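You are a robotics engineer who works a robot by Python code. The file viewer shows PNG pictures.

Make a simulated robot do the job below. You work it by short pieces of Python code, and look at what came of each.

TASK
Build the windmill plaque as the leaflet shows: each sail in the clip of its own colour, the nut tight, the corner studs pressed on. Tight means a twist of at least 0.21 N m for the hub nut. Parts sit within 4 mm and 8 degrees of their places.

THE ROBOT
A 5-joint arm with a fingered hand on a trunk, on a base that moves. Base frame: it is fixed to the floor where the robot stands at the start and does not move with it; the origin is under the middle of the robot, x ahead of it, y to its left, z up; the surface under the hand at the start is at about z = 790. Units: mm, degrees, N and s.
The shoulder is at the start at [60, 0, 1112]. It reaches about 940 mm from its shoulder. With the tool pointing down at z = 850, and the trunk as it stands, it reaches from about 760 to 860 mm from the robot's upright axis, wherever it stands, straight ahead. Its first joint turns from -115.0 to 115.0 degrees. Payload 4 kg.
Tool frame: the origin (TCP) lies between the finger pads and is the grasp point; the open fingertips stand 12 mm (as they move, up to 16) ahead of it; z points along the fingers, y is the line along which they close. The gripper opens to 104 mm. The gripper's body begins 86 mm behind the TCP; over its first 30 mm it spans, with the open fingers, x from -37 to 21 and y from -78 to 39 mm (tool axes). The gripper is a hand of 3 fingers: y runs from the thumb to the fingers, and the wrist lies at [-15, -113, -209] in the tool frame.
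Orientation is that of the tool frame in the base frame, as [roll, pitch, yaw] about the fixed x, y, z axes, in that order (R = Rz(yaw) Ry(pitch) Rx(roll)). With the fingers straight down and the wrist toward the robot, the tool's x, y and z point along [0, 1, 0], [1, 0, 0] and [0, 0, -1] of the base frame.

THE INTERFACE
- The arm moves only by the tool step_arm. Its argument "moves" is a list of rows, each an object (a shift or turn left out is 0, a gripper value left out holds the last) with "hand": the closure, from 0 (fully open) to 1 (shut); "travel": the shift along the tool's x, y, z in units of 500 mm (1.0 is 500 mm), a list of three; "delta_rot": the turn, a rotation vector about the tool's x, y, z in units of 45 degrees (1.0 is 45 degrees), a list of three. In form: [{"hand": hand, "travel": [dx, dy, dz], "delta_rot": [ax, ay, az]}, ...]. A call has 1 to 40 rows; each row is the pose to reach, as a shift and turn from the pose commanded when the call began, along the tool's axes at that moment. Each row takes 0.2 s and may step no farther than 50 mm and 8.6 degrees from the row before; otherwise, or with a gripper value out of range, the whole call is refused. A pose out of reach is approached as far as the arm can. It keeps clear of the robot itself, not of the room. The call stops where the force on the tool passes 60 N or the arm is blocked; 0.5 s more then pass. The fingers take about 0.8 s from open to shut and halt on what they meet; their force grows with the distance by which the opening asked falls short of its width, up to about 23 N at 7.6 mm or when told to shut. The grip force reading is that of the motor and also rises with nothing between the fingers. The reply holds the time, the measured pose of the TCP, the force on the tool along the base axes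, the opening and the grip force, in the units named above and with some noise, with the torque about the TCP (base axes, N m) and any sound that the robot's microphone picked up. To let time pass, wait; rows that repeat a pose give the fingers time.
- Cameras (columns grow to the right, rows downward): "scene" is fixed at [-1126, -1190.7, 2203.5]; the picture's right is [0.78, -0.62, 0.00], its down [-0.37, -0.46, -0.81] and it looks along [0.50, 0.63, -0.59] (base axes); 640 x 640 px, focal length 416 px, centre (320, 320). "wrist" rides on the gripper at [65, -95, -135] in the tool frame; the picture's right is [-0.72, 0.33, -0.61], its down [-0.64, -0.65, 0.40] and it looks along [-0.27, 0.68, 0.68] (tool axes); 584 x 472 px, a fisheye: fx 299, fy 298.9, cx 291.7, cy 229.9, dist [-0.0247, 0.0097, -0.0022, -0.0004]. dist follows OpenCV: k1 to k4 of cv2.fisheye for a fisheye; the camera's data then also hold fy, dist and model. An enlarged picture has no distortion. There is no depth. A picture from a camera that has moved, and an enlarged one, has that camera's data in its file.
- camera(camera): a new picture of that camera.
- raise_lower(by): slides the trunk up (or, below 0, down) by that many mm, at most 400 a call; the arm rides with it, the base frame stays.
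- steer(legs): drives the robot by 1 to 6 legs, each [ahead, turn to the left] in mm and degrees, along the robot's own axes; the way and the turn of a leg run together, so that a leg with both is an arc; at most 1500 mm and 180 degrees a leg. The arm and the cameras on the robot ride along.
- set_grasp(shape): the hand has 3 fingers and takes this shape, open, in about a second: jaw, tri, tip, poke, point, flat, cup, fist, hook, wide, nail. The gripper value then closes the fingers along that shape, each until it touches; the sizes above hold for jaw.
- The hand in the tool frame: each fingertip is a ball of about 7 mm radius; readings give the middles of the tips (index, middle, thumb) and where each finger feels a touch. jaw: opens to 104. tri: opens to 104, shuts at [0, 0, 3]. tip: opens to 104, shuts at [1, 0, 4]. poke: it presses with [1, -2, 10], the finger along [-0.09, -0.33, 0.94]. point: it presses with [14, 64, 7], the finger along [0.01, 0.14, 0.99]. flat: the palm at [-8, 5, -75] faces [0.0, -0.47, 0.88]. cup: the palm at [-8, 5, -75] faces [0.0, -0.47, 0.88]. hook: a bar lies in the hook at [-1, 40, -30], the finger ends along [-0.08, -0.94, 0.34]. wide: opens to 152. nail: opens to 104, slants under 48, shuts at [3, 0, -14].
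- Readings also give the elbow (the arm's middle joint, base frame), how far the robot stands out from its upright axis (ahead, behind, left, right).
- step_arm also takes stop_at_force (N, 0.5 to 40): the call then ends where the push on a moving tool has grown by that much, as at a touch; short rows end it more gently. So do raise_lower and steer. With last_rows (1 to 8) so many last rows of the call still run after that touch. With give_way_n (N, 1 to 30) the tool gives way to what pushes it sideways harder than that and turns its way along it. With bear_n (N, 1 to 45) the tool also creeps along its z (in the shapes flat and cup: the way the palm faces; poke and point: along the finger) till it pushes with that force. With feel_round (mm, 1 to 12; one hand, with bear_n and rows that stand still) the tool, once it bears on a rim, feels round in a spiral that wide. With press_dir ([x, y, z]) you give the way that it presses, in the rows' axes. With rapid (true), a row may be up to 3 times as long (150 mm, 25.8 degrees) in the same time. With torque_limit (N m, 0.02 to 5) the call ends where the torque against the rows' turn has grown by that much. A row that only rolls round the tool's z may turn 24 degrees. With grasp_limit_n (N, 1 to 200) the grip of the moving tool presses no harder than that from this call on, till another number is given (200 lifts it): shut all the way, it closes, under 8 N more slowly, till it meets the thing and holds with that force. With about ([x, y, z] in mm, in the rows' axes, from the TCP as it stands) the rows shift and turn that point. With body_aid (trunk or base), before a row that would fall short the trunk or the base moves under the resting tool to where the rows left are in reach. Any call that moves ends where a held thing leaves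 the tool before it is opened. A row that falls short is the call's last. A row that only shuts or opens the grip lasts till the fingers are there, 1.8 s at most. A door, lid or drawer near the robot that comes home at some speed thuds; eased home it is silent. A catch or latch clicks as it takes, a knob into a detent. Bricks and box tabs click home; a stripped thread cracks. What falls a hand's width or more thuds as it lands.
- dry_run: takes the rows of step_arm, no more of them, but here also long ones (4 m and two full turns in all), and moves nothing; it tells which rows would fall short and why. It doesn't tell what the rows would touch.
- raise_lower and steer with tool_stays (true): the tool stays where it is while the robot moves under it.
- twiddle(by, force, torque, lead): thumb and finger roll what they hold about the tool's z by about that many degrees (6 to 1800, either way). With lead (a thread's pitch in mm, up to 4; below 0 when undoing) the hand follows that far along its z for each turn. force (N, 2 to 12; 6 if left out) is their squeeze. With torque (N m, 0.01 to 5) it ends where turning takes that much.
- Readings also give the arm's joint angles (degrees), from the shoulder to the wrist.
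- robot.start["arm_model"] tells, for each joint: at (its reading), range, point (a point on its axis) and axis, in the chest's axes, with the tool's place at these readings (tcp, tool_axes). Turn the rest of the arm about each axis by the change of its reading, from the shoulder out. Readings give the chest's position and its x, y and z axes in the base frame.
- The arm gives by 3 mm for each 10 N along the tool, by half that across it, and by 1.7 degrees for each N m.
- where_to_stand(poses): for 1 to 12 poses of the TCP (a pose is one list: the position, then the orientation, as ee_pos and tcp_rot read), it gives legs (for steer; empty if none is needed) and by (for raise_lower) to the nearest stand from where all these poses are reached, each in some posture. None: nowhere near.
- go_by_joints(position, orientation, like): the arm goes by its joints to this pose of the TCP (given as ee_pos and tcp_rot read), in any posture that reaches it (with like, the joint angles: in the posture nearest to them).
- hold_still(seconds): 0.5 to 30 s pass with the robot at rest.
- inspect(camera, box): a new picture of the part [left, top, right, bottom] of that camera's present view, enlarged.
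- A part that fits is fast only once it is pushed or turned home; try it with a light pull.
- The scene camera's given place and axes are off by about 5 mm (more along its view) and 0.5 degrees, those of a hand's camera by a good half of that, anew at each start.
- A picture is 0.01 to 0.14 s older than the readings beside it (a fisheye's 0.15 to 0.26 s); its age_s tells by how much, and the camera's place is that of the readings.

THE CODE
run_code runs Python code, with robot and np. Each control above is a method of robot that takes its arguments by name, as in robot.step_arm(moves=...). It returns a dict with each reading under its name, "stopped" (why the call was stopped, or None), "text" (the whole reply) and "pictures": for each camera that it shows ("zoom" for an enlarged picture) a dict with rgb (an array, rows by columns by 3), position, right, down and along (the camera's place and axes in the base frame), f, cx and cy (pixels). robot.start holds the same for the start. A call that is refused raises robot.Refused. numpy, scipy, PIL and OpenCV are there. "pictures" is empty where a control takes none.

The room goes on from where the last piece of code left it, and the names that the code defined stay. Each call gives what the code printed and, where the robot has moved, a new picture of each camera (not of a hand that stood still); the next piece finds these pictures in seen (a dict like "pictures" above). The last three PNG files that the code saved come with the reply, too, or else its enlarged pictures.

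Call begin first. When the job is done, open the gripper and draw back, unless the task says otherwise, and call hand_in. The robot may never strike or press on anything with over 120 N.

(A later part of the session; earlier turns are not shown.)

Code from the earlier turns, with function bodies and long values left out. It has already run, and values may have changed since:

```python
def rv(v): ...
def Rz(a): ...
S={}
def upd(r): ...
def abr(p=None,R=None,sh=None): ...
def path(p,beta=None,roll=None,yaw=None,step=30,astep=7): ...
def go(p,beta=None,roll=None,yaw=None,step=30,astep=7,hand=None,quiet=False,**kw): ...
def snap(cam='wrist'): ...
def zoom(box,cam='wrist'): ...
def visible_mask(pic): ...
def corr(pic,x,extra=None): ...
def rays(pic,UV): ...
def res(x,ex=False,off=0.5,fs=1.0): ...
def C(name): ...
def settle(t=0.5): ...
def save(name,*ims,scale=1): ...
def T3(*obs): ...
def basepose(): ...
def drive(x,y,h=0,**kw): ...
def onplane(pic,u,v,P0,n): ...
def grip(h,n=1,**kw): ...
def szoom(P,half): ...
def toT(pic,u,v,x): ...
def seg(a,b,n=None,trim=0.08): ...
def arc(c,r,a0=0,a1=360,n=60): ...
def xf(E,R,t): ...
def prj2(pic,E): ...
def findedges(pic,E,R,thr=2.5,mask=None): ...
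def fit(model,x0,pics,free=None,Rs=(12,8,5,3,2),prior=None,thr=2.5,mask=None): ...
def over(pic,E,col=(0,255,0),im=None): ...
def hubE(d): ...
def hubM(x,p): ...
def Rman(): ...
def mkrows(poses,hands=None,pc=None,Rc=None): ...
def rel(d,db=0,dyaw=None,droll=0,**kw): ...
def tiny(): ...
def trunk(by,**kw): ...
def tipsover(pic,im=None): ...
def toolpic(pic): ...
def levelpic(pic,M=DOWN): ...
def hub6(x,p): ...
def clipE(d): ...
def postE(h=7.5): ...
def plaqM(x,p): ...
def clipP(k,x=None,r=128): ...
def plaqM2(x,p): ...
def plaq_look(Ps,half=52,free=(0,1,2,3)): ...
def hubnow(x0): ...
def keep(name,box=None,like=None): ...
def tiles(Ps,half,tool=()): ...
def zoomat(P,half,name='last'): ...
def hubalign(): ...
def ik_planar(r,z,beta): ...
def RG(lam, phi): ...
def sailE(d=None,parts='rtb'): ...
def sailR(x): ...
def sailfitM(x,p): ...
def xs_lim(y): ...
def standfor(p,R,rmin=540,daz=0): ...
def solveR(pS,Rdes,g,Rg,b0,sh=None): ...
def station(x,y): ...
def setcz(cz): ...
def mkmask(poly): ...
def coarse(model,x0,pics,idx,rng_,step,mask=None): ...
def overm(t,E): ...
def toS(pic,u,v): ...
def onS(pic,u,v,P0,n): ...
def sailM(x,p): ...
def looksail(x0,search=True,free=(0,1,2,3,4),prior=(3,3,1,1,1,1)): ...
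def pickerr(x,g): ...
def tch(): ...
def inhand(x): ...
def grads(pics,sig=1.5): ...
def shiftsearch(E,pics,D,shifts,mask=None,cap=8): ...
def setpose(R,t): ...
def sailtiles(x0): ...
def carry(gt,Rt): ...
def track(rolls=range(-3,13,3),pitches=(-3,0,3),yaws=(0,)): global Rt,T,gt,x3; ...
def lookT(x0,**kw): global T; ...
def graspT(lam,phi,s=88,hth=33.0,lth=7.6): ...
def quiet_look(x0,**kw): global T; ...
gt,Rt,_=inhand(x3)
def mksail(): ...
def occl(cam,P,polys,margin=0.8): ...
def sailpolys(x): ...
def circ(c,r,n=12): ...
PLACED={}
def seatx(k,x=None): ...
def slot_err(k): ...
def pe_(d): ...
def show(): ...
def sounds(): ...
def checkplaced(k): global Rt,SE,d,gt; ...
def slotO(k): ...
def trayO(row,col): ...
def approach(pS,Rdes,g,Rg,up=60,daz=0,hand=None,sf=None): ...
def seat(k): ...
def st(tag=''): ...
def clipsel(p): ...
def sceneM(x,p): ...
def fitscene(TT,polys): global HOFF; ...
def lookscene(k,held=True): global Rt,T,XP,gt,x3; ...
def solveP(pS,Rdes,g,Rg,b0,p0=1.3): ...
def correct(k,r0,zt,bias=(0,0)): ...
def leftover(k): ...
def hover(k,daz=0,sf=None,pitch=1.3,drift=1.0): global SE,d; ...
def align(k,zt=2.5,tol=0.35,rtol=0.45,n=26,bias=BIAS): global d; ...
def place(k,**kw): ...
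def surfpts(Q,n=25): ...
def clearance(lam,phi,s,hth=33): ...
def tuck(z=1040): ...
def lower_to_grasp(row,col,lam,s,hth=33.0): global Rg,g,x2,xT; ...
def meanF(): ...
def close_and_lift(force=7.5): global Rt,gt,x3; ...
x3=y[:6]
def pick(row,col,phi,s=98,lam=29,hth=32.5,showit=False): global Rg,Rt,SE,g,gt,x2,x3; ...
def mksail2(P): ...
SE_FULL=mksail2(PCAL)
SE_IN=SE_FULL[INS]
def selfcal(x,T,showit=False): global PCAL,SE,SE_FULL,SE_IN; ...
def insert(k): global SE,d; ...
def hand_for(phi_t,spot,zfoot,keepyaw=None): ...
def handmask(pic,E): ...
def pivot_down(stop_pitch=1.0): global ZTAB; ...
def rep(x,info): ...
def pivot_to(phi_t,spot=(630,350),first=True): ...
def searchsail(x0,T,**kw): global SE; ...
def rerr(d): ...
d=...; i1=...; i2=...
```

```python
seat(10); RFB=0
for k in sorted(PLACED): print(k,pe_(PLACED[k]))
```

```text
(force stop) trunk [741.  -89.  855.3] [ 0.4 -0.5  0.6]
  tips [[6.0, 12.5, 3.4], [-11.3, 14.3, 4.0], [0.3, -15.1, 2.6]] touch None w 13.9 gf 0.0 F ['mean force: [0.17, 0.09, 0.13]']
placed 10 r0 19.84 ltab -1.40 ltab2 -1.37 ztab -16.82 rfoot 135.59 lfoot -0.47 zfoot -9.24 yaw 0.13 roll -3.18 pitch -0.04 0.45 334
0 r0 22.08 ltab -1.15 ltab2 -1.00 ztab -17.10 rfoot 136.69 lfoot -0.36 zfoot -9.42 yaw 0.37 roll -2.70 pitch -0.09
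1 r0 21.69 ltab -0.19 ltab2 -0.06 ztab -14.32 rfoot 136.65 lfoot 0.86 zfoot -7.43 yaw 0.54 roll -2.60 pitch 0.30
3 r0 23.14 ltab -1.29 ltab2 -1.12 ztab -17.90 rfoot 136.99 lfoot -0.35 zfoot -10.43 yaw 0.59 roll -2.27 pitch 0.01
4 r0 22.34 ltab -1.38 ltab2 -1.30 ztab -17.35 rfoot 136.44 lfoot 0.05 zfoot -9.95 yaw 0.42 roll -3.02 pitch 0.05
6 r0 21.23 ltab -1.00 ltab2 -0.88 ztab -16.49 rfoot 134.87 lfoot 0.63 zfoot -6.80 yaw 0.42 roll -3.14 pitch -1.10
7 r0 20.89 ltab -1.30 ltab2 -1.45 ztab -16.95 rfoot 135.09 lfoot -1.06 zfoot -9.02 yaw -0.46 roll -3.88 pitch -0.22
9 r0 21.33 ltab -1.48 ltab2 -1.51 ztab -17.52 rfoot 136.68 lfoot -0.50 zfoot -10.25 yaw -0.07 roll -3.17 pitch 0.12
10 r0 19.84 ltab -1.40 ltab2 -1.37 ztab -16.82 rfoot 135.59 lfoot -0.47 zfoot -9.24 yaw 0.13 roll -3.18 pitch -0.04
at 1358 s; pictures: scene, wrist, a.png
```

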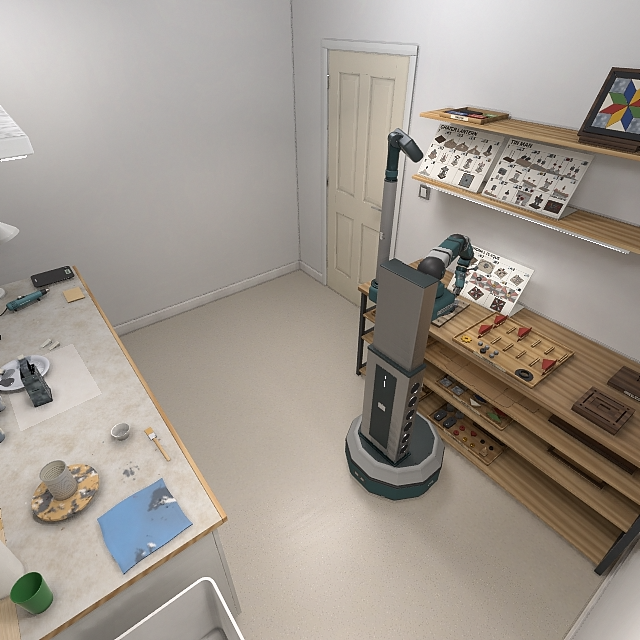

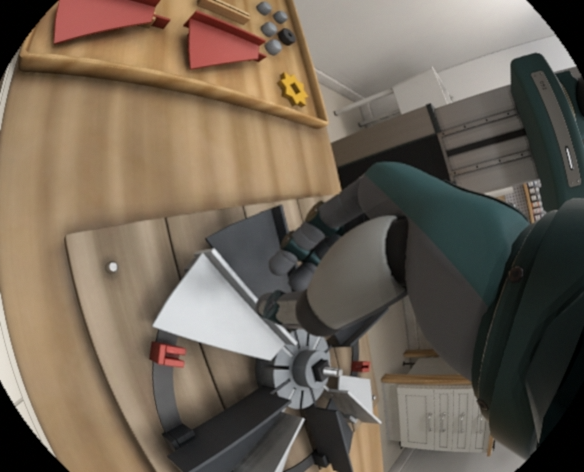

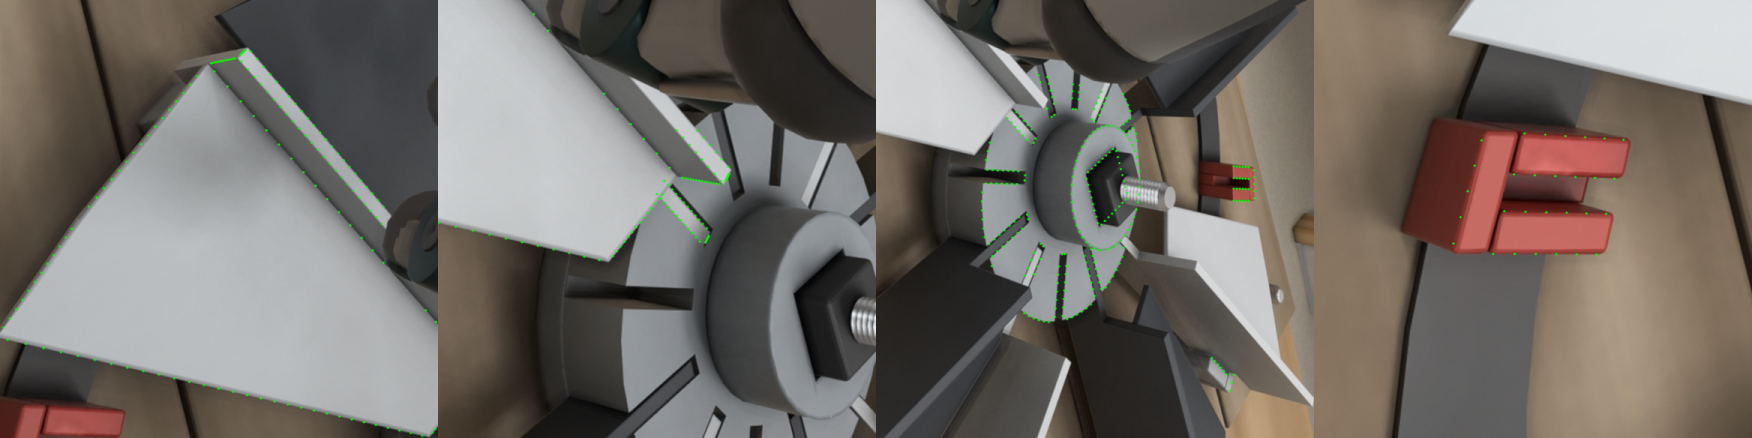

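```python
for k in (2,5,8,11):
    for phi in (-30,-20,-10,0,10,22,30,36):
        g_,Rg_=graspT(29,phi,98 if phi>25 else 86,32.5); o,R=slotO(k); Rp=R@rv([0,1.3,0])
        sf=standfor(o+Rp@g_,Rp@Rg_); print(k,phi,{a:np.round(v,0).tolist() if v is not None else None for a,v in sf.items()})
```

```text
2 -30 {'az': -69.0, 'beta': 42.0, 'r': 1184.0, 'base': [211.0, 1333.0], 'cz': None, 'q': None}
2 -20 {'az': -59.0, 'beta': 35.0, 'r': 821.0, 'base': [199.0, 900.0], 'cz': None, 'q': None}
2 -10 {'az': -45.0, 'beta': 31.0, 'r': 590.0, 'base': [190.0, 580.0], 'cz': 1150, 'q': [59.0, 75.0, 15.0]}
2 0 {'az': -28.0, 'beta': 29.0, 'r': 540, 'base': [113.0, 381.0], 'cz': 1150, 'q': [52.0, 90.0, 9.0]}
2 10 {'az': -10.0, 'beta': 30.0, 'r': 540, 'base': [41.0, 189.0], 'cz': 1150, 'q': [53.0, 89.0, 8.0]}
2 22 {'az': 7.0, 'beta': 35.0, 'r': 540, 'base': [17.0, -13.0], 'cz': 1150, 'q': [55.0, 89.0, 2.0]}
2 30 {'az': 15.0, 'beta': 40.0, 'r': 540, 'base': [25.0, -104.0], 'cz': 1150, 'q': [57.0, 88.0, -4.0]}
2 36 {'az': 20.0, 'beta': 44.0, 'r': 540, 'base': [31.0, -165.0], 'cz': 1150, 'q': [58.0, 87.0, -10.0]}
5 -30 {'az': 21.0, 'beta': 42.0, 'r': 540, 'base': [-111.0, -175.0], 'cz': 1150, 'q': [55.0, 88.0, -5.0]}
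5 -20 {'az': 31.0, 'beta': 35.0, 'r': 540, 'base': [-37.0, -274.0], 'cz': 1150, 'q': [53.0, 89.0, 2.0]}
5 -10 {'az': 45.0, 'beta': 31.0, 'r': 540, 'base': [77.0, -393.0], 'cz': 1150, 'q': [52.0, 90.0, 7.0]}
5 0 {'az': 62.0, 'beta': 29.0, 'r': 724.0, 'base': [155.0, -668.0], 'cz': None, 'q': None}
5 10 {'az': 80.0, 'beta': 30.0, 'r': 2330.0, 'base': [109.0, -2337.0], 'cz': None, 'q': None}
5 22 {'az': -83.0, 'beta': -35.0, 'r': 2718.0, 'base': [248.0, 2634.0], 'cz': None, 'q': None}
5 30 {'az': -75.0, 'beta': -40.0, 'r': 1427.0, 'base': [211.0, 1305.0], 'cz': None, 'q': None}
5 36 {'az': -70.0, 'beta': -44.0, 'r': 1165.0, 'base': [202.0, 1014.0], 'cz': None, 'q': None}
8 -30 {'az': -69.0, 'beta': -42.0, 'r': 1123.0, 'base': [197.0, 821.0], 'cz': None, 'q': None}
8 -20 {'az': -59.0, 'beta': -35.0, 'r': 832.0, 'base': [189.0, 520.0], 'cz': None, 'q': None}
8 -10 {'az': -45.0, 'beta': -31.0, 'r': 641.0, 'base': [182.0, 297.0], 'cz': 1250, 'q': [81.0, 47.0, 82.0]}
8 0 {'az': -28.0, 'beta': -29.0, 'r': 540, 'base': [175.0, 131.0], 'cz': 1150, 'q': [52.0, 90.0, 67.0]}
8 10 {'az': -10.0, 'beta': -30.0, 'r': 540, 'base': [137.0, 10.0], 'cz': 1150, 'q': [53.0, 89.0, 68.0]}
8 22 {'az': 7.0, 'beta': -35.0, 'r': 540, 'base': [152.0, -112.0], 'cz': 1150, 'q': [55.0, 89.0, 72.0]}
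8 30 {'az': 15.0, 'beta': -40.0, 'r': 544.0, 'base': [169.0, -176.0], 'cz': 1170, 'q': [60.0, 86.0, 75.0]}
8 36 {'az': 20.0, 'beta': -44.0, 'r': 569.0, 'base': [168.0, -212.0], 'cz': 1280, 'q': [81.0, 66.0, 78.0]}
11 -30 {'az': 21.0, 'beta': -42.0, 'r': 731.0, 'base': [166.0, -280.0], 'cz': None, 'q': None}
11 -20 {'az': 31.0, 'beta': -35.0, 'r': 761.0, 'base': [163.0, -393.0], 'cz': None, 'q': None}
11 -10 {'az': 45.0, 'beta': -31.0, 'r': 879.0, 'base': [157.0, -604.0], 'cz': None, 'q': None}
11 0 {'az': 62.0, 'beta': -29.0, 'r': 1280.0, 'base': [143.0, -1097.0], 'cz': None, 'q': None}
11 10 {'az': 80.0, 'beta': -30.0, 'r': 3480.0, 'base': [80.0, -3373.0], 'cz': None, 'q': None}
11 22 {'az': -83.0, 'beta': 35.0, 'r': 3368.0, 'base': [270.0, 3413.0], 'cz': None, 'q': None}
11 30 {'az': -75.0, 'beta': 40.0, 'r': 1658.0, 'base': [221.0, 1676.0], 'cz': None, 'q': None}
11 36 {'az': -70.0, 'beta': 44.0, 'r': 1251.0, 'base': [209.0, 1260.0], 'cz': None, 'q': None}
at 1358 s; pictures: none, as the robot has not moved
```

```python
grip(0.87,1)
pick(1,2,36,showit=True)
print(inhand(x3)[2], gt)
```

```text
{'az': -44.4, 'beta': 45.0, 'r': 665.5, 'base': [175.1, 40.4], 'cz': 1150, 'q': [83.7, 37.0, 14.4]}
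station [175.13  40.42] [173.6   43.7   -0.99] 
target [ 852.64 -510.91  874.93] [ 44.8  -56.07  -0.22]
phi 36.03844279115302 e [-0.35 -0.35  0.25] {'n': 588, 'inl': 0.31, 'med': 0.49, 'sc': 1628} touch None
selfcal [ 756.37 -507.62  795.41   -1.05   -2.5     0.  ] [ 0.    0.   -0.06  0.    0.15  0.01 -0.36 -0.02  0.65  0.24  0.15  0.  ] {'n': 588, 'inl': 0.35, 'med': 0.25}
e [-0.45 -0.56  0.14]
  tips [[5.5, 5.4, 2.8], [-10.5, 7.1, 3.9], [1.0, -7.3, 2.8]] touch [[5.9, 1.1, 4.2], [-11.3, 1.9, 5.4], [-2.3, -6.4, 5.5]] w 1.5 gf 8.0 F ['mean force: [1.12, -0.82, 0.4]']
  tips [[5.5, 5.4, 2.8], [-10.5, 7.1, 3.9], [1.0, -7.3, 2.8]] touch [[6.0, 1.3, 3.7], [-11.1, 2.0, 5.3], [-1.9, -6.1, 5.9]] w 1.5 gf 8.2 F ['mean force: [1.16, -0.65, 0.65]']
sail [ 757.1 -509.1  811.7   -0.5   -3.2   -2.7] 0.36 | lam,phi,yaw [25.2 33.4 -2.7] tips [[105, -7, 33], [92, -7, 24], [99, 7, 33]]
[25.33 33.49 -2.76] [98.14 -1.18 33.93]
at 1400 s; pictures: scene, wrist, b.png
```

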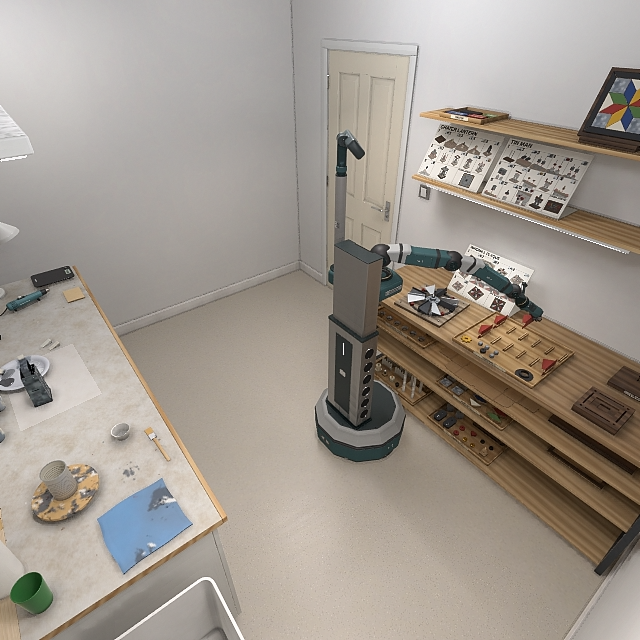

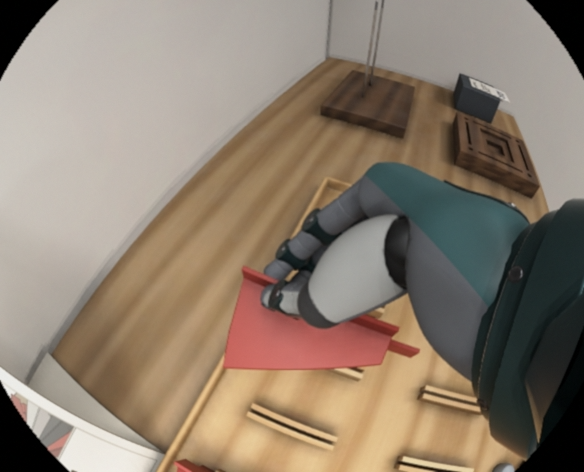

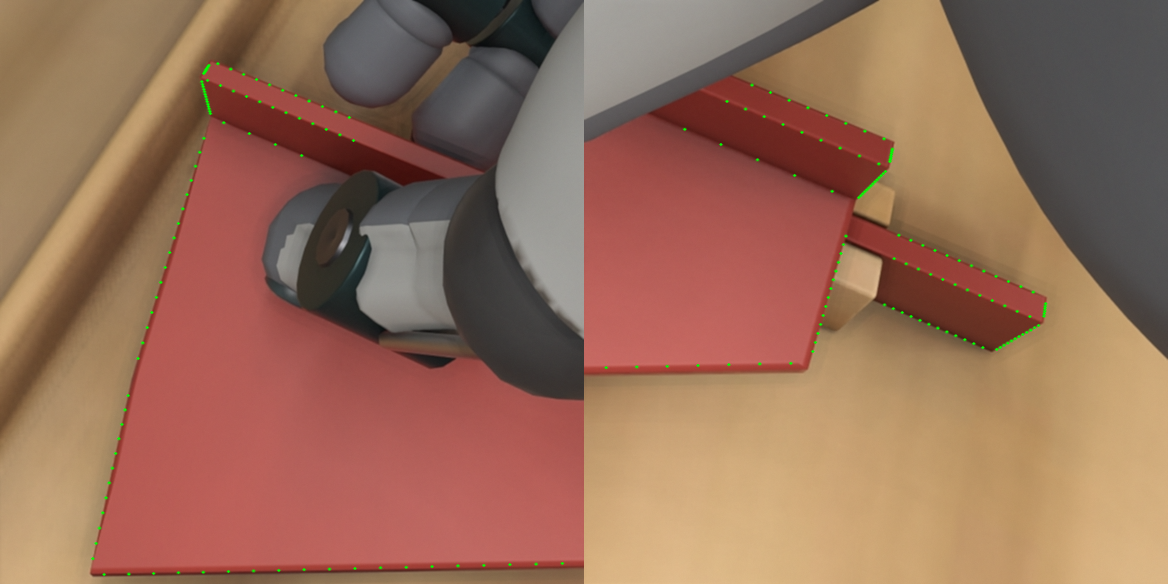

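```python
grip(1.0,3,grasp_limit_n=9.5); settle(); track(rolls=(-2,0,2),pitches=(-2,0,2),yaws=(-1.5,0,1.5))
hover(8); show(); print(leftover(8))
```

```text
sail [ 756.4 -506.   883.    -2.3   -2.4   -1.4] 0.35 | lam,phi,yaw [26.1 34.8 -0.6] tips [[105, -6, 33], [92, -6, 24], [100, 7, 33]]
{'az': 19.9, 'beta': -42.3, 'r': 563.0, 'base': [168.1, -212.1], 'cz': 1270, 'q': [77.4, 69.7, 75.1]}
station [ 168.06 -212.12] [ 169.   -213.3    -0.06] 
target [ 624.81 -110.47  895.86] [-39.43 126.66  -4.2 ]
sail [ 668.9  -20.5  863.9 -113.4    2.8    3.2] 0.32 | lam,phi,yaw [29.2 33.8 -1.3] tips [[104, -4, 34], [91, -6, 25], [100, 8, 34]]
r0 24.15 ltab -3.01 ltab2 -2.30 ztab 28.78 rfoot 138.30 lfoot 2.53 zfoot 30.12 yaw 2.40 roll 2.89 pitch 3.10 0.34 {'n': 217, 'inl': 0.26, 'med': 0.27, 'clips': []} [681.55   0.63 827.5    4.3    0.5   -0.7   -0.     0.03]
(np.float64(1.1148615961705426), np.float64(-2.9193708451235545))
at 1437 s; pictures: scene, wrist, a.png
```

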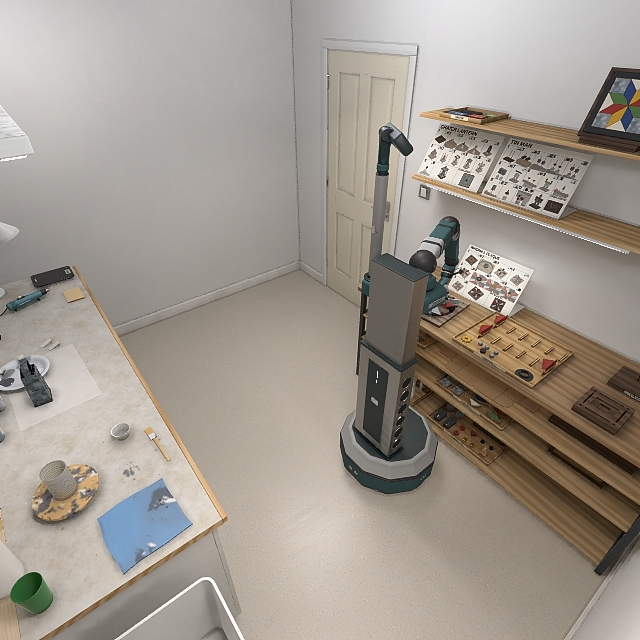

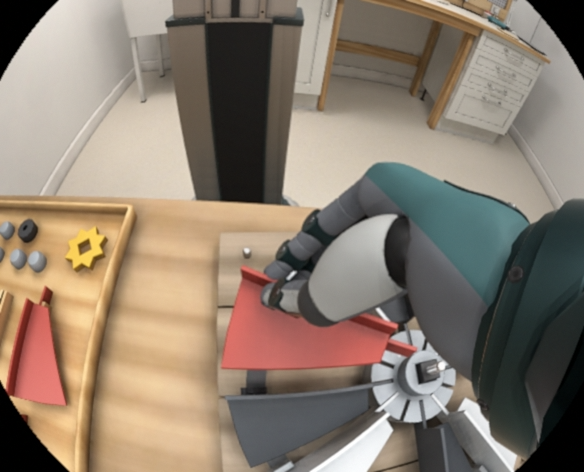

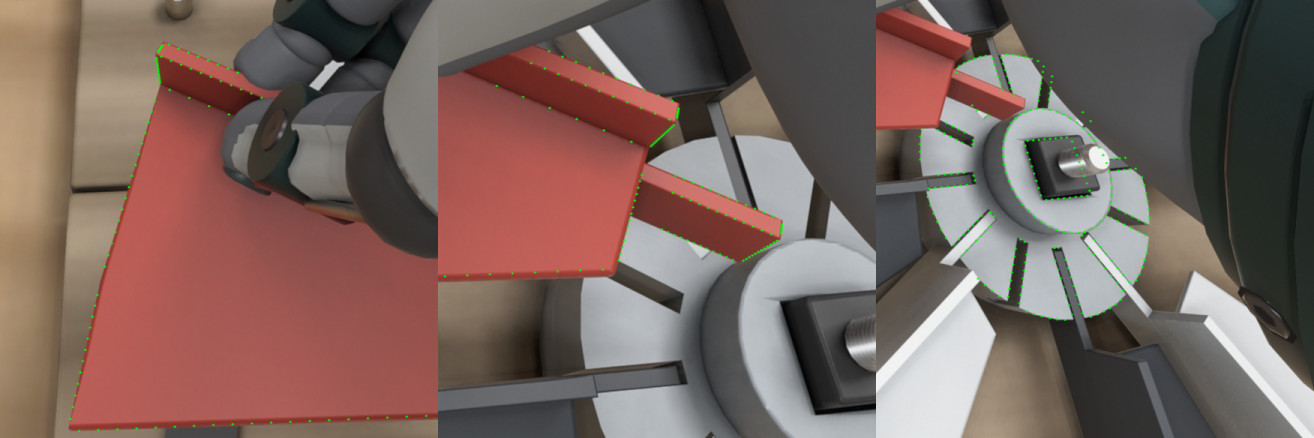

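```python
hover(8,drift=0.3,pitch=1.8); show(); print(leftover(8))
```

```text
{'az': 16.0, 'beta': -42.5, 'r': 555.9, 'base': [168.9, -181.9], 'cz': 1240, 'q': [71.9, 75.7, 75.0]}
station [ 168.91 -181.92] [ 166.7  -181.2     1.32] 
target [ 626.   -109.44  898.59] [-41.57 129.43  -2.92]
sail [ 671.4  -20.1  867.1 -115.7    0.4    2.7] 0.33 | lam,phi,yaw [29.6 33.4 -1.2] tips [[105, -6, 34], [90, -7, 25], [100, 7, 34]]
r0 22.74 ltab 0.14 ltab2 0.13 ztab 31.41 rfoot 137.03 lfoot 0.90 zfoot 33.64 yaw -0.01 roll 0.44 pitch 2.65 0.33 {'n': 217, 'inl': 0.26, 'med': 0.24, 'clips': []} [680.6    1.16 828.14   4.3    0.5   -0.7   -0.     0.05]
(np.float64(0.02566205026198565), np.float64(1.849272650141466))
at 1458 s; pictures: scene, wrist, a.png
```

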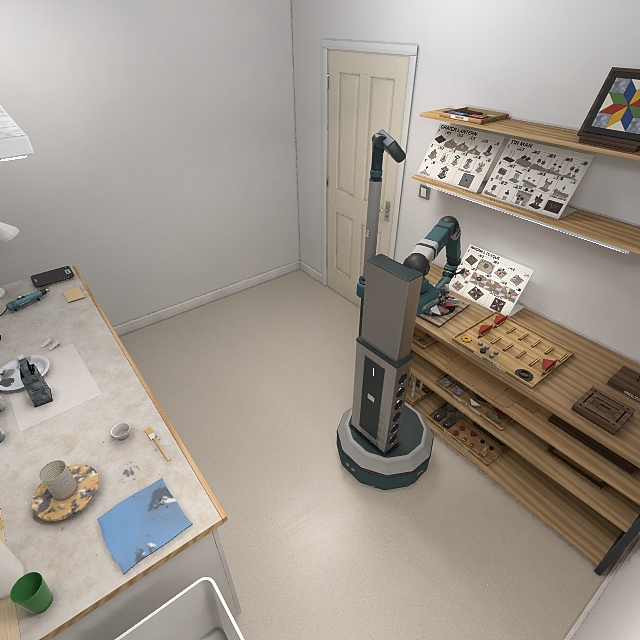

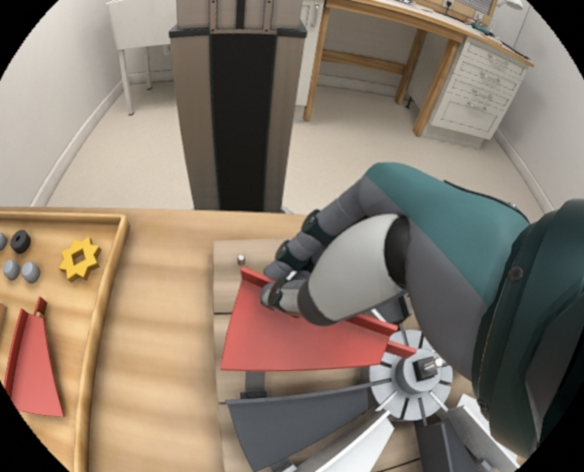

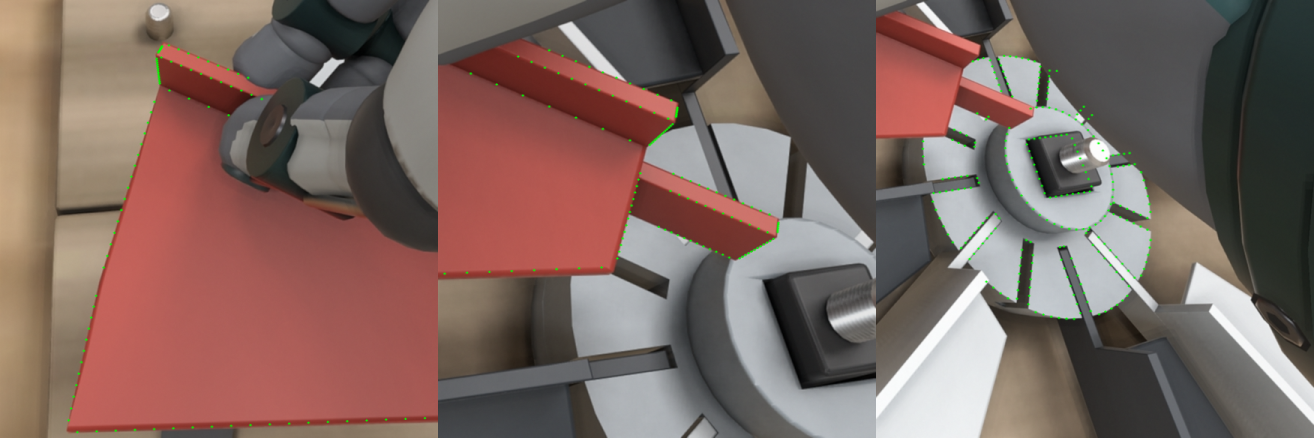

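```python
SE=SE_FULL; ok=align(8); show(); print(ok, S['F'], S['r'].get('touch'))
```

```text
aligned after 4 r0 22.29 ltab -0.56 ltab2 -0.65 ztab 2.40 rfoot 136.66 lfoot -0.09 zfoot 6.79 yaw -0.16 roll 0.00 pitch 1.57
True [-0.1 -0.7  0.5] [[6.3, -0.6, 3.3], [-10.3, 0.8, 3.9], [-0.1, -3.9, 3.9]]
at 1463 s; pictures: scene, wrist, a.png
```

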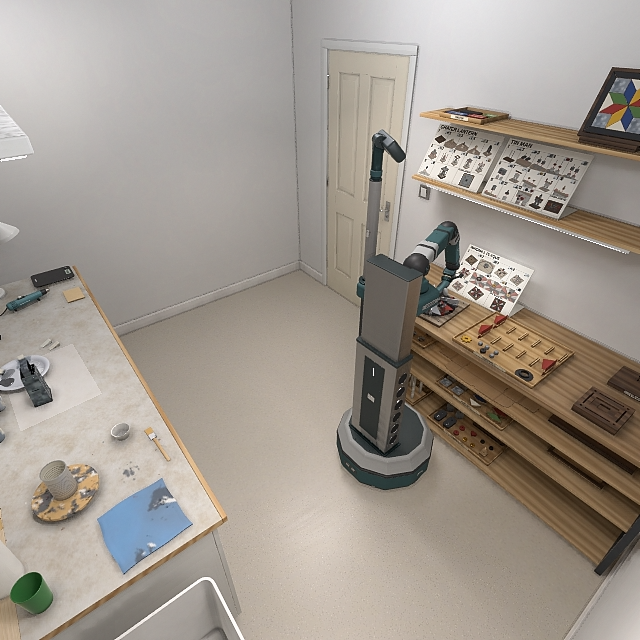

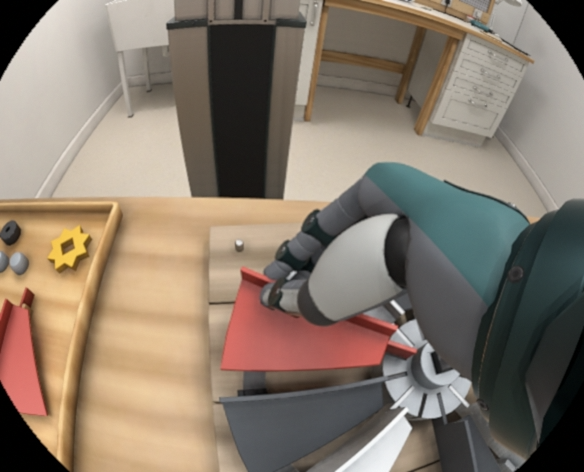

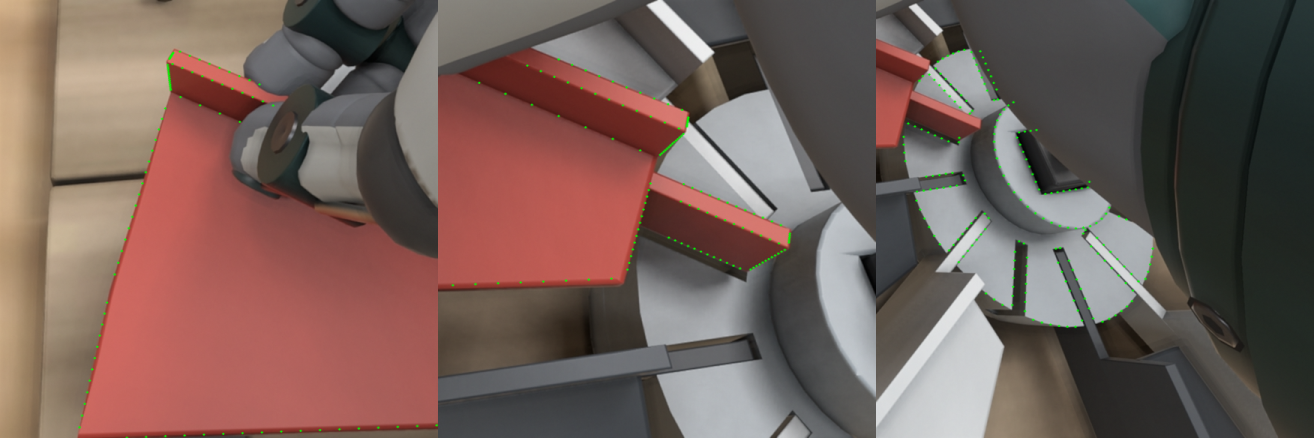

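```python
insert(8)
```

```text
aligned after 0 r0 22.29 ltab -0.56 ltab2 -0.65 ztab 2.40 rfoot 136.66 lfoot -0.09 zfoot 6.79 yaw -0.16 roll 0.00 pitch 1.57
   ztab -0.0 zfoot 1.4 ltab -0.1 lfoot -1.3 r0 21.9 pitch 3.1 F [-0.1 -0.2 -0.4] 0.31
Traceback (most recent call last):
  File "code106", line 1, in <module>
    insert(8)
    ~~~~~~^^^
  File "code82", line 38, in insert
    if (i==0 and d['ztab']>-0.6) or (s_ and not footin) or abs(d['pitch'])>5.8: show(); raise RuntimeError('caught')
                                                                                        ^^^^^^^^^^^^^^^^^^^^^^^^^^^^
RuntimeError: caught
at 1464 s; pictures: scene, wrist, a.png
```

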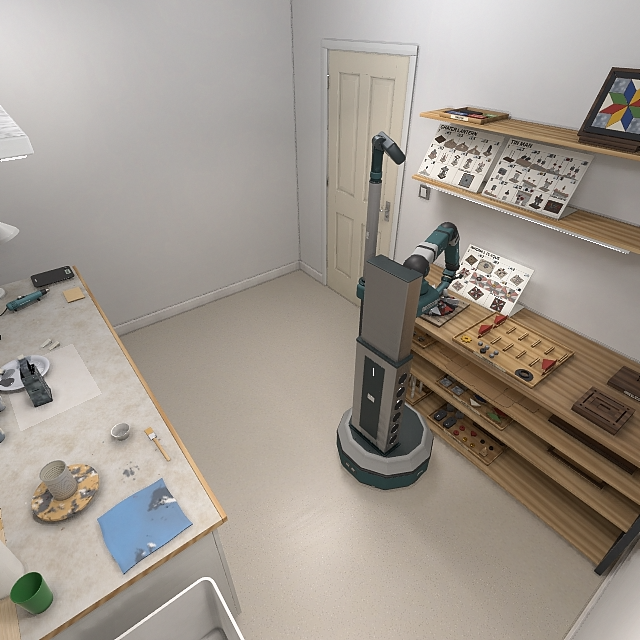

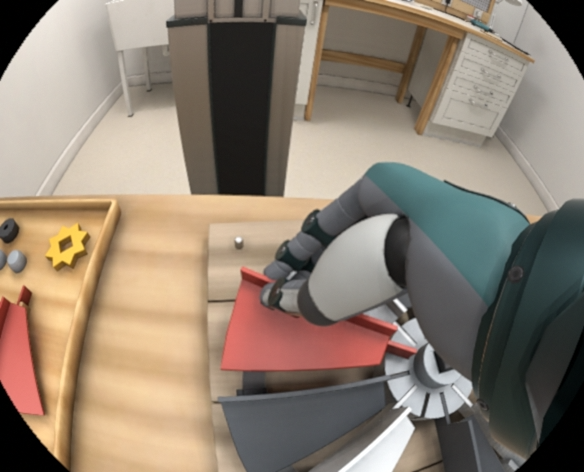

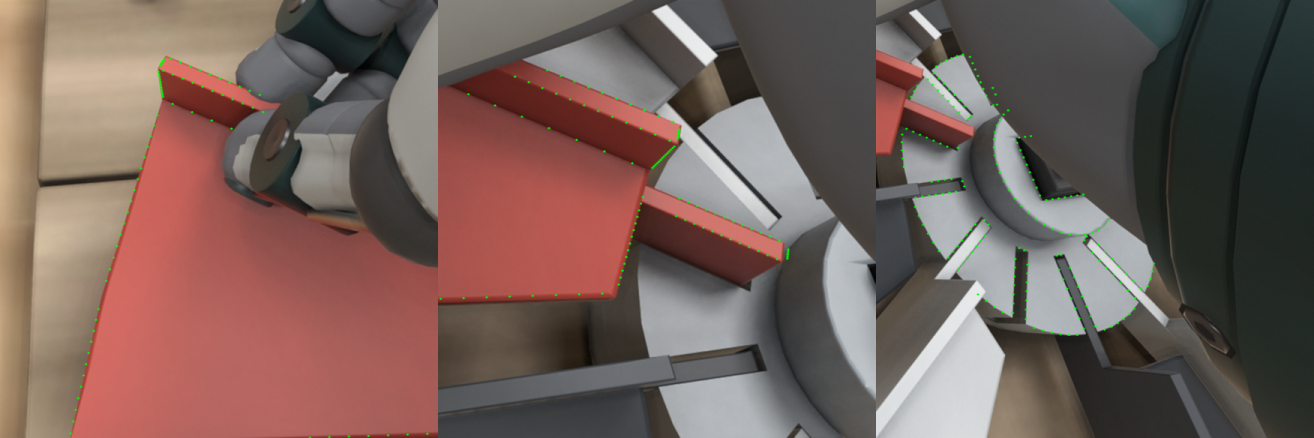

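```python
SE=SE_FULL
d,i1,i2=lookscene(8); print(pe_(d),i1,i2)
P=x3[:3]+sailR(x3)@[9,0,2]
t=zoomat(P,22); E=sceneM(XP,0)
save('b.png',t,over(t,E,(0,0,255),overm(t,sailM(x3,t))))
```

```text
r0 22.18 ltab -0.80 ltab2 -0.87 ztab -2.18 rfoot 136.55 lfoot -0.35 zfoot 2.25 yaw -0.16 roll 0.42 pitch 1.54 {'n': 588, 'inl': 0.33, 'med': 0.29, 'sc': 1698} {'n': 175, 'inl': 0.21, 'med': 0.28, 'clips': []}
at 1464 s; pictures: b.png
```

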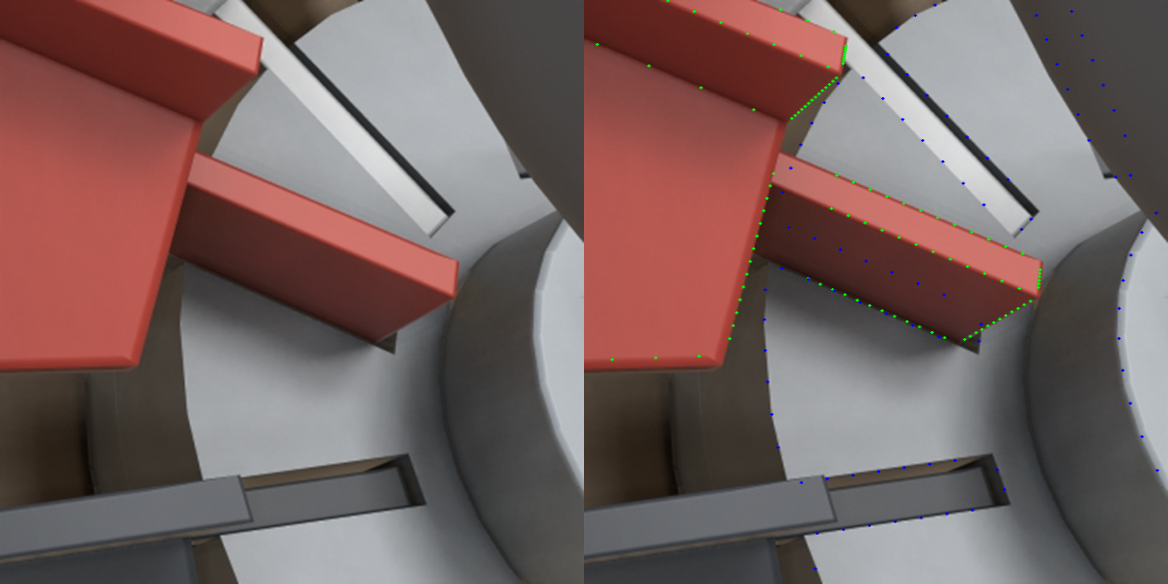

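```python
def descend(k,n=9):
    global d,SE
    footin=False
    for i in range(n):
        SE=SE_FULL if d['ztab']>0.5 else SE_IN
        trunk(-4,stop_at_force=3.5); s_=S['r']['stopped']; sounds(); settle()
        d,i1,i2=lookscene(k); print('   ztab %.1f zfoot %.1f ltab %.1f lfoot %.1f r0 %.1f rf %.1f pitch %.1f'%(d['ztab'],d['zfoot'],d['ltab'],d['lfoot'],d['r0'],d['rfoot'],d['pitch']),'F',S['F'],i1['inl'],i2['n'])
        footin=footin or d['zfoot']<-6
        if footin and d['ztab']<-14.3: show(); return True
        if (s_ and not footin) or not -2.2<d['pitch']<5.8: show(); return False
    show(); return False
print(descend(8))
```

```text
ztab -3.9 zfoot -1.5 ltab -1.0 lfoot -1.1 r0 21.8 rf 136.1 pitch 2.6 F [-0.1  0.3 -0.2] 0.31 167
   ztab -5.4 zfoot -6.6 ltab 0.0 lfoot -1.6 r0 21.1 rf 135.1 pitch 4.4 F [-0.6  0.7 -0.2] 0.31 158
   ztab -11.5 zfoot -9.7 ltab -1.0 lfoot -0.9 r0 21.7 rf 135.9 pitch 2.9 F [-0.5 -0.3  0.7] 0.32 150
  (force stop) trunk [ 624.8 -107.4  852.6] [ 0.5 -0.4  0.5]
   ztab -11.5 zfoot -10.5 ltab -0.1 lfoot -1.7 r0 21.1 rf 135.3 pitch 3.3 F [0.1 0.4 1. ] 0.33 150
  (force stop) trunk [ 625.4 -106.1  852.6] [ 0.1 -0.7  1.6]
   ztab -14.3 zfoot -10.2 ltab -0.7 lfoot -1.8 r0 21.2 rf 135.6 pitch 1.7 F [ 0.4 -0.1  1.6] 0.33 158
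  (force stop) trunk [ 625.7 -105.9  852.6] [-0.3  0.   0.5]
   ztab -14.7 zfoot -10.0 ltab -0.9 lfoot -1.5 r0 21.0 rf 135.4 pitch 1.4 F [0.3 0.  1.8] 0.3 158
True
at 1473 s; pictures: scene, wrist, a.png
```

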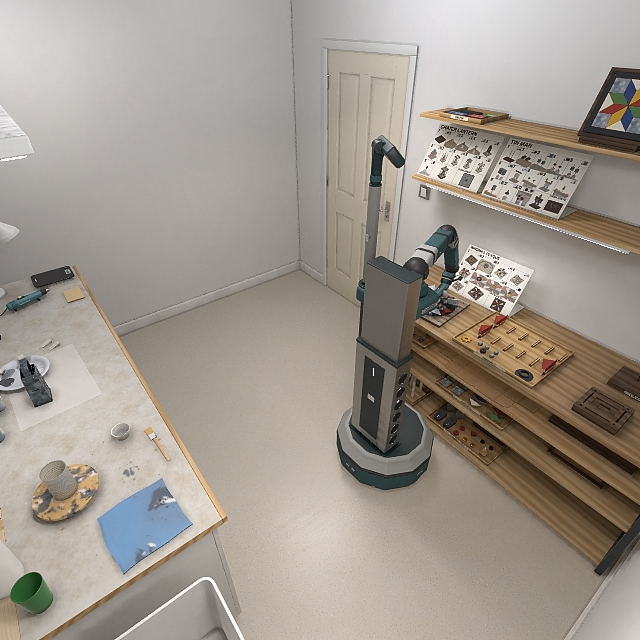

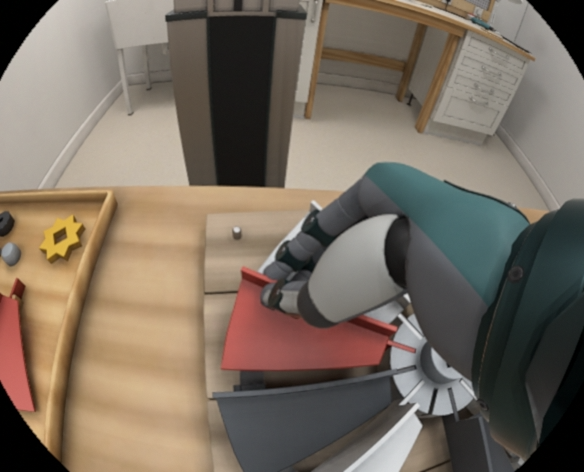

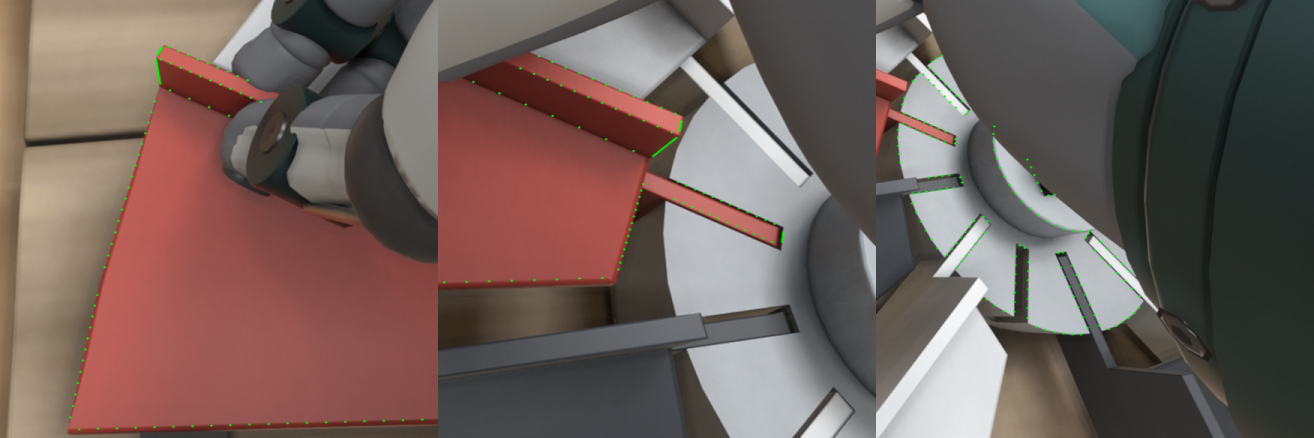

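```python
seat(8)
```

```text
(force stop) trunk [ 626.5 -107.9  853.8] [-0.3  1.   2. ]
  tips [[6.1, 14.1, 2.7], [-10.5, 13.4, 4.1], [0.0, -14.9, 3.9]] touch None w 14.2 gf 0.0 F ['mean force: [-0.03, -0.22, -0.32]']
placed 8 r0 20.78 ltab -0.72 ltab2 -0.92 ztab -15.80 rfoot 135.17 lfoot -1.14 zfoot -10.33 yaw -0.60 roll -3.28 pitch 1.02 0.35 242
at 1478 s; pictures: scene, wrist, a.png
```

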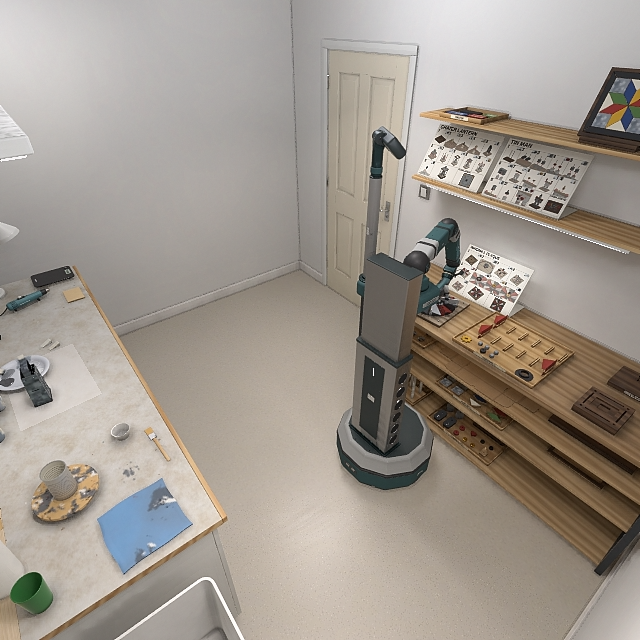

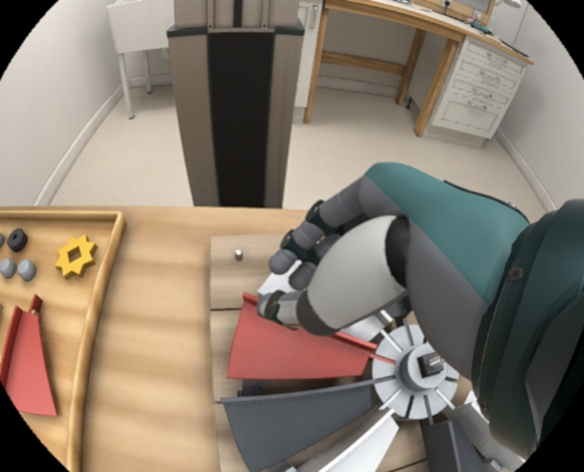

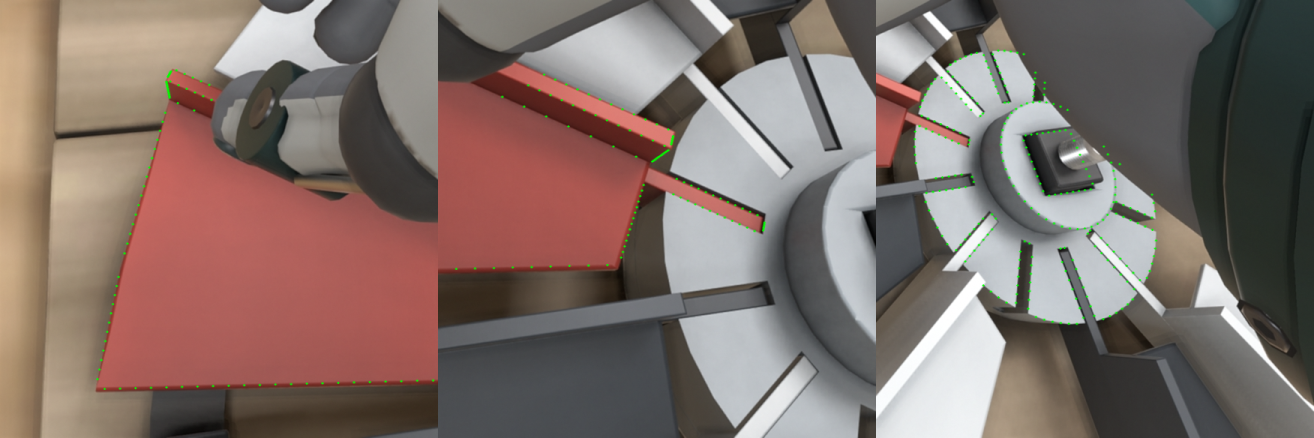

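```python
pick(0,5,22,s=86,lam=28.5,showit=False)
grip(1.0,3,grasp_limit_n=9.5); settle(); track(rolls=(-2,0,2),pitches=(-2,0,2),yaws=(-1.5,0,1.5))
tiny()
```

```text
{'az': -56.5, 'beta': 35.4, 'r': 660.8, 'base': [171.4, -91.4], 'cz': 1150, 'q': [77.6, 44.1, 22.9]}
station [171.44 -91.35] [173.1  -90.9    1.38] 
target [ 692.94 -725.2   875.3 ] [ 35.38 -40.13  -0.09]
phi 21.93478106401856 e [-0.33  0.41  0.06] {'n': 588, 'inl': 0.33, 'med': 0.26, 'sc': 1662} touch None
selfcal [ 609.16 -720.74  796.05   -1.17   -2.5     0.  ] [ 0.    0.   -0.28  0.    0.12 -0.01 -0.29 -0.06 -0.02 -0.01 -0.11  0.  ] {'n': 588, 'inl': 0.37, 'med': 0.14}
e [-0.08  0.35  0.23]
  tips [[6.5, 6.1, 4.6], [-11.0, 6.8, 3.3], [-0.6, -8.2, 2.8]] touch [[6.4, 1.4, 5.4], [-10.6, 2.4, 5.6], [-3.6, -7.3, 6.3]] w 0.0 gf 7.7 F ['mean force: [-0.08, 1.92, 1.65]']
  tips [[6.0, 7.1, 4.0], [-11.0, 8.2, 4.2], [0.1, -6.3, 2.6]] touch [[6.4, 1.6, 4.6], [-11.0, 2.2, 4.6], [-2.9, -5.5, 7.5]] w 0.0 gf 8.0 F ['mean force: [-0.49, 0.13, 2.25]']
sail [ 609.2 -719.3  815.4   -1.6   -3.    -0. ] 0.35 | lam,phi,yaw [25.  22.1 -1. ] tips [[93, -7, 32], [77, -7, 26], [87, 8, 34]]
sail [ 610.  -721.6  883.6   -0.5   -3.1   -0.8] 0.38 | lam,phi,yaw [25.  21.2 -2.2] tips [[94, -6, 33], [77, -6, 27], [86, 7, 32]]
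at 1527 s; pictures: scene, wrist, n.png
```

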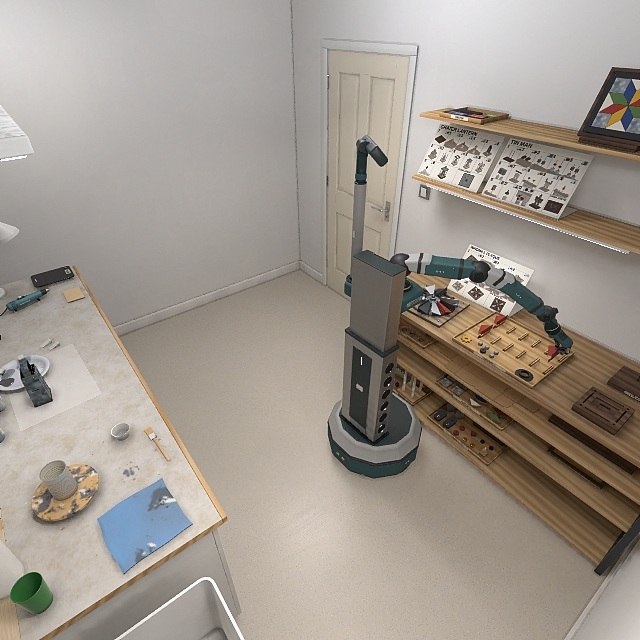

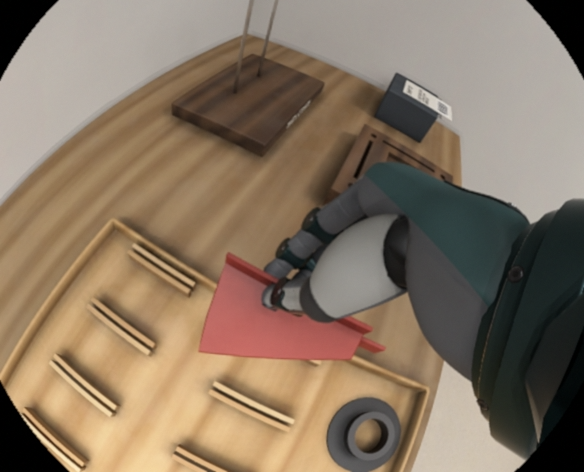

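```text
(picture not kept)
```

```python
def ready(k,pitch=1.8,drift=0.5,**kw):
    global SE
    for i in range(3):
        ro,pi_=leftover(k); print('roll, pitch left',np.array([ro,pi_]))
        if abs(ro)<1.5 and 0.0<pi_<3.8: break
        if i==2: raise RuntimeError('pitch')
        hover(k,pitch=pitch,drift=drift,**kw)
    SE=SE_FULL; ok=align(k); show(); return ok
hover(2,pitch=1.8); print(ready(2))
```

```text
{'az': 5.9, 'beta': 33.0, 'r': 540, 'base': [21.4, 0.3], 'cz': 1150, 'q': [54.0, 88.9, 4.0]}
station [21.37  0.3 ] [21.6   1.   -0.23] 
target [729.62 103.17 899.31] [ 30.74 -38.08  -2.84]
sail [691.6  27.1 863.5  63.7   2.5   0.9] 0.38 | lam,phi,yaw [27.5 19.5 -1.1] tips [[93, -6, 33], [77, -6, 27], [85, 7, 33]]
r0 26.21 ltab -0.18 ltab2 -0.37 ztab 27.53 rfoot 140.56 lfoot -1.54 zfoot 33.22 yaw -0.52 roll 2.52 pitch 0.91 0.38 {'n': 292, 'inl': 0.07, 'med': 0.26, 'clips': [3, 4, 7, 8]} [679.55   3.42 828.43   4.23   0.5    0.16  -0.     0.12]
roll, pitch left [0.21 0.26]
aligned after 3 r0 22.11 ltab -0.59 ltab2 -0.40 ztab 3.46 rfoot 135.68 lfoot 0.26 zfoot 9.67 yaw 0.78 roll 0.33 pitch 0.65
True
at 1556 s; pictures: scene, wrist, a.png
```

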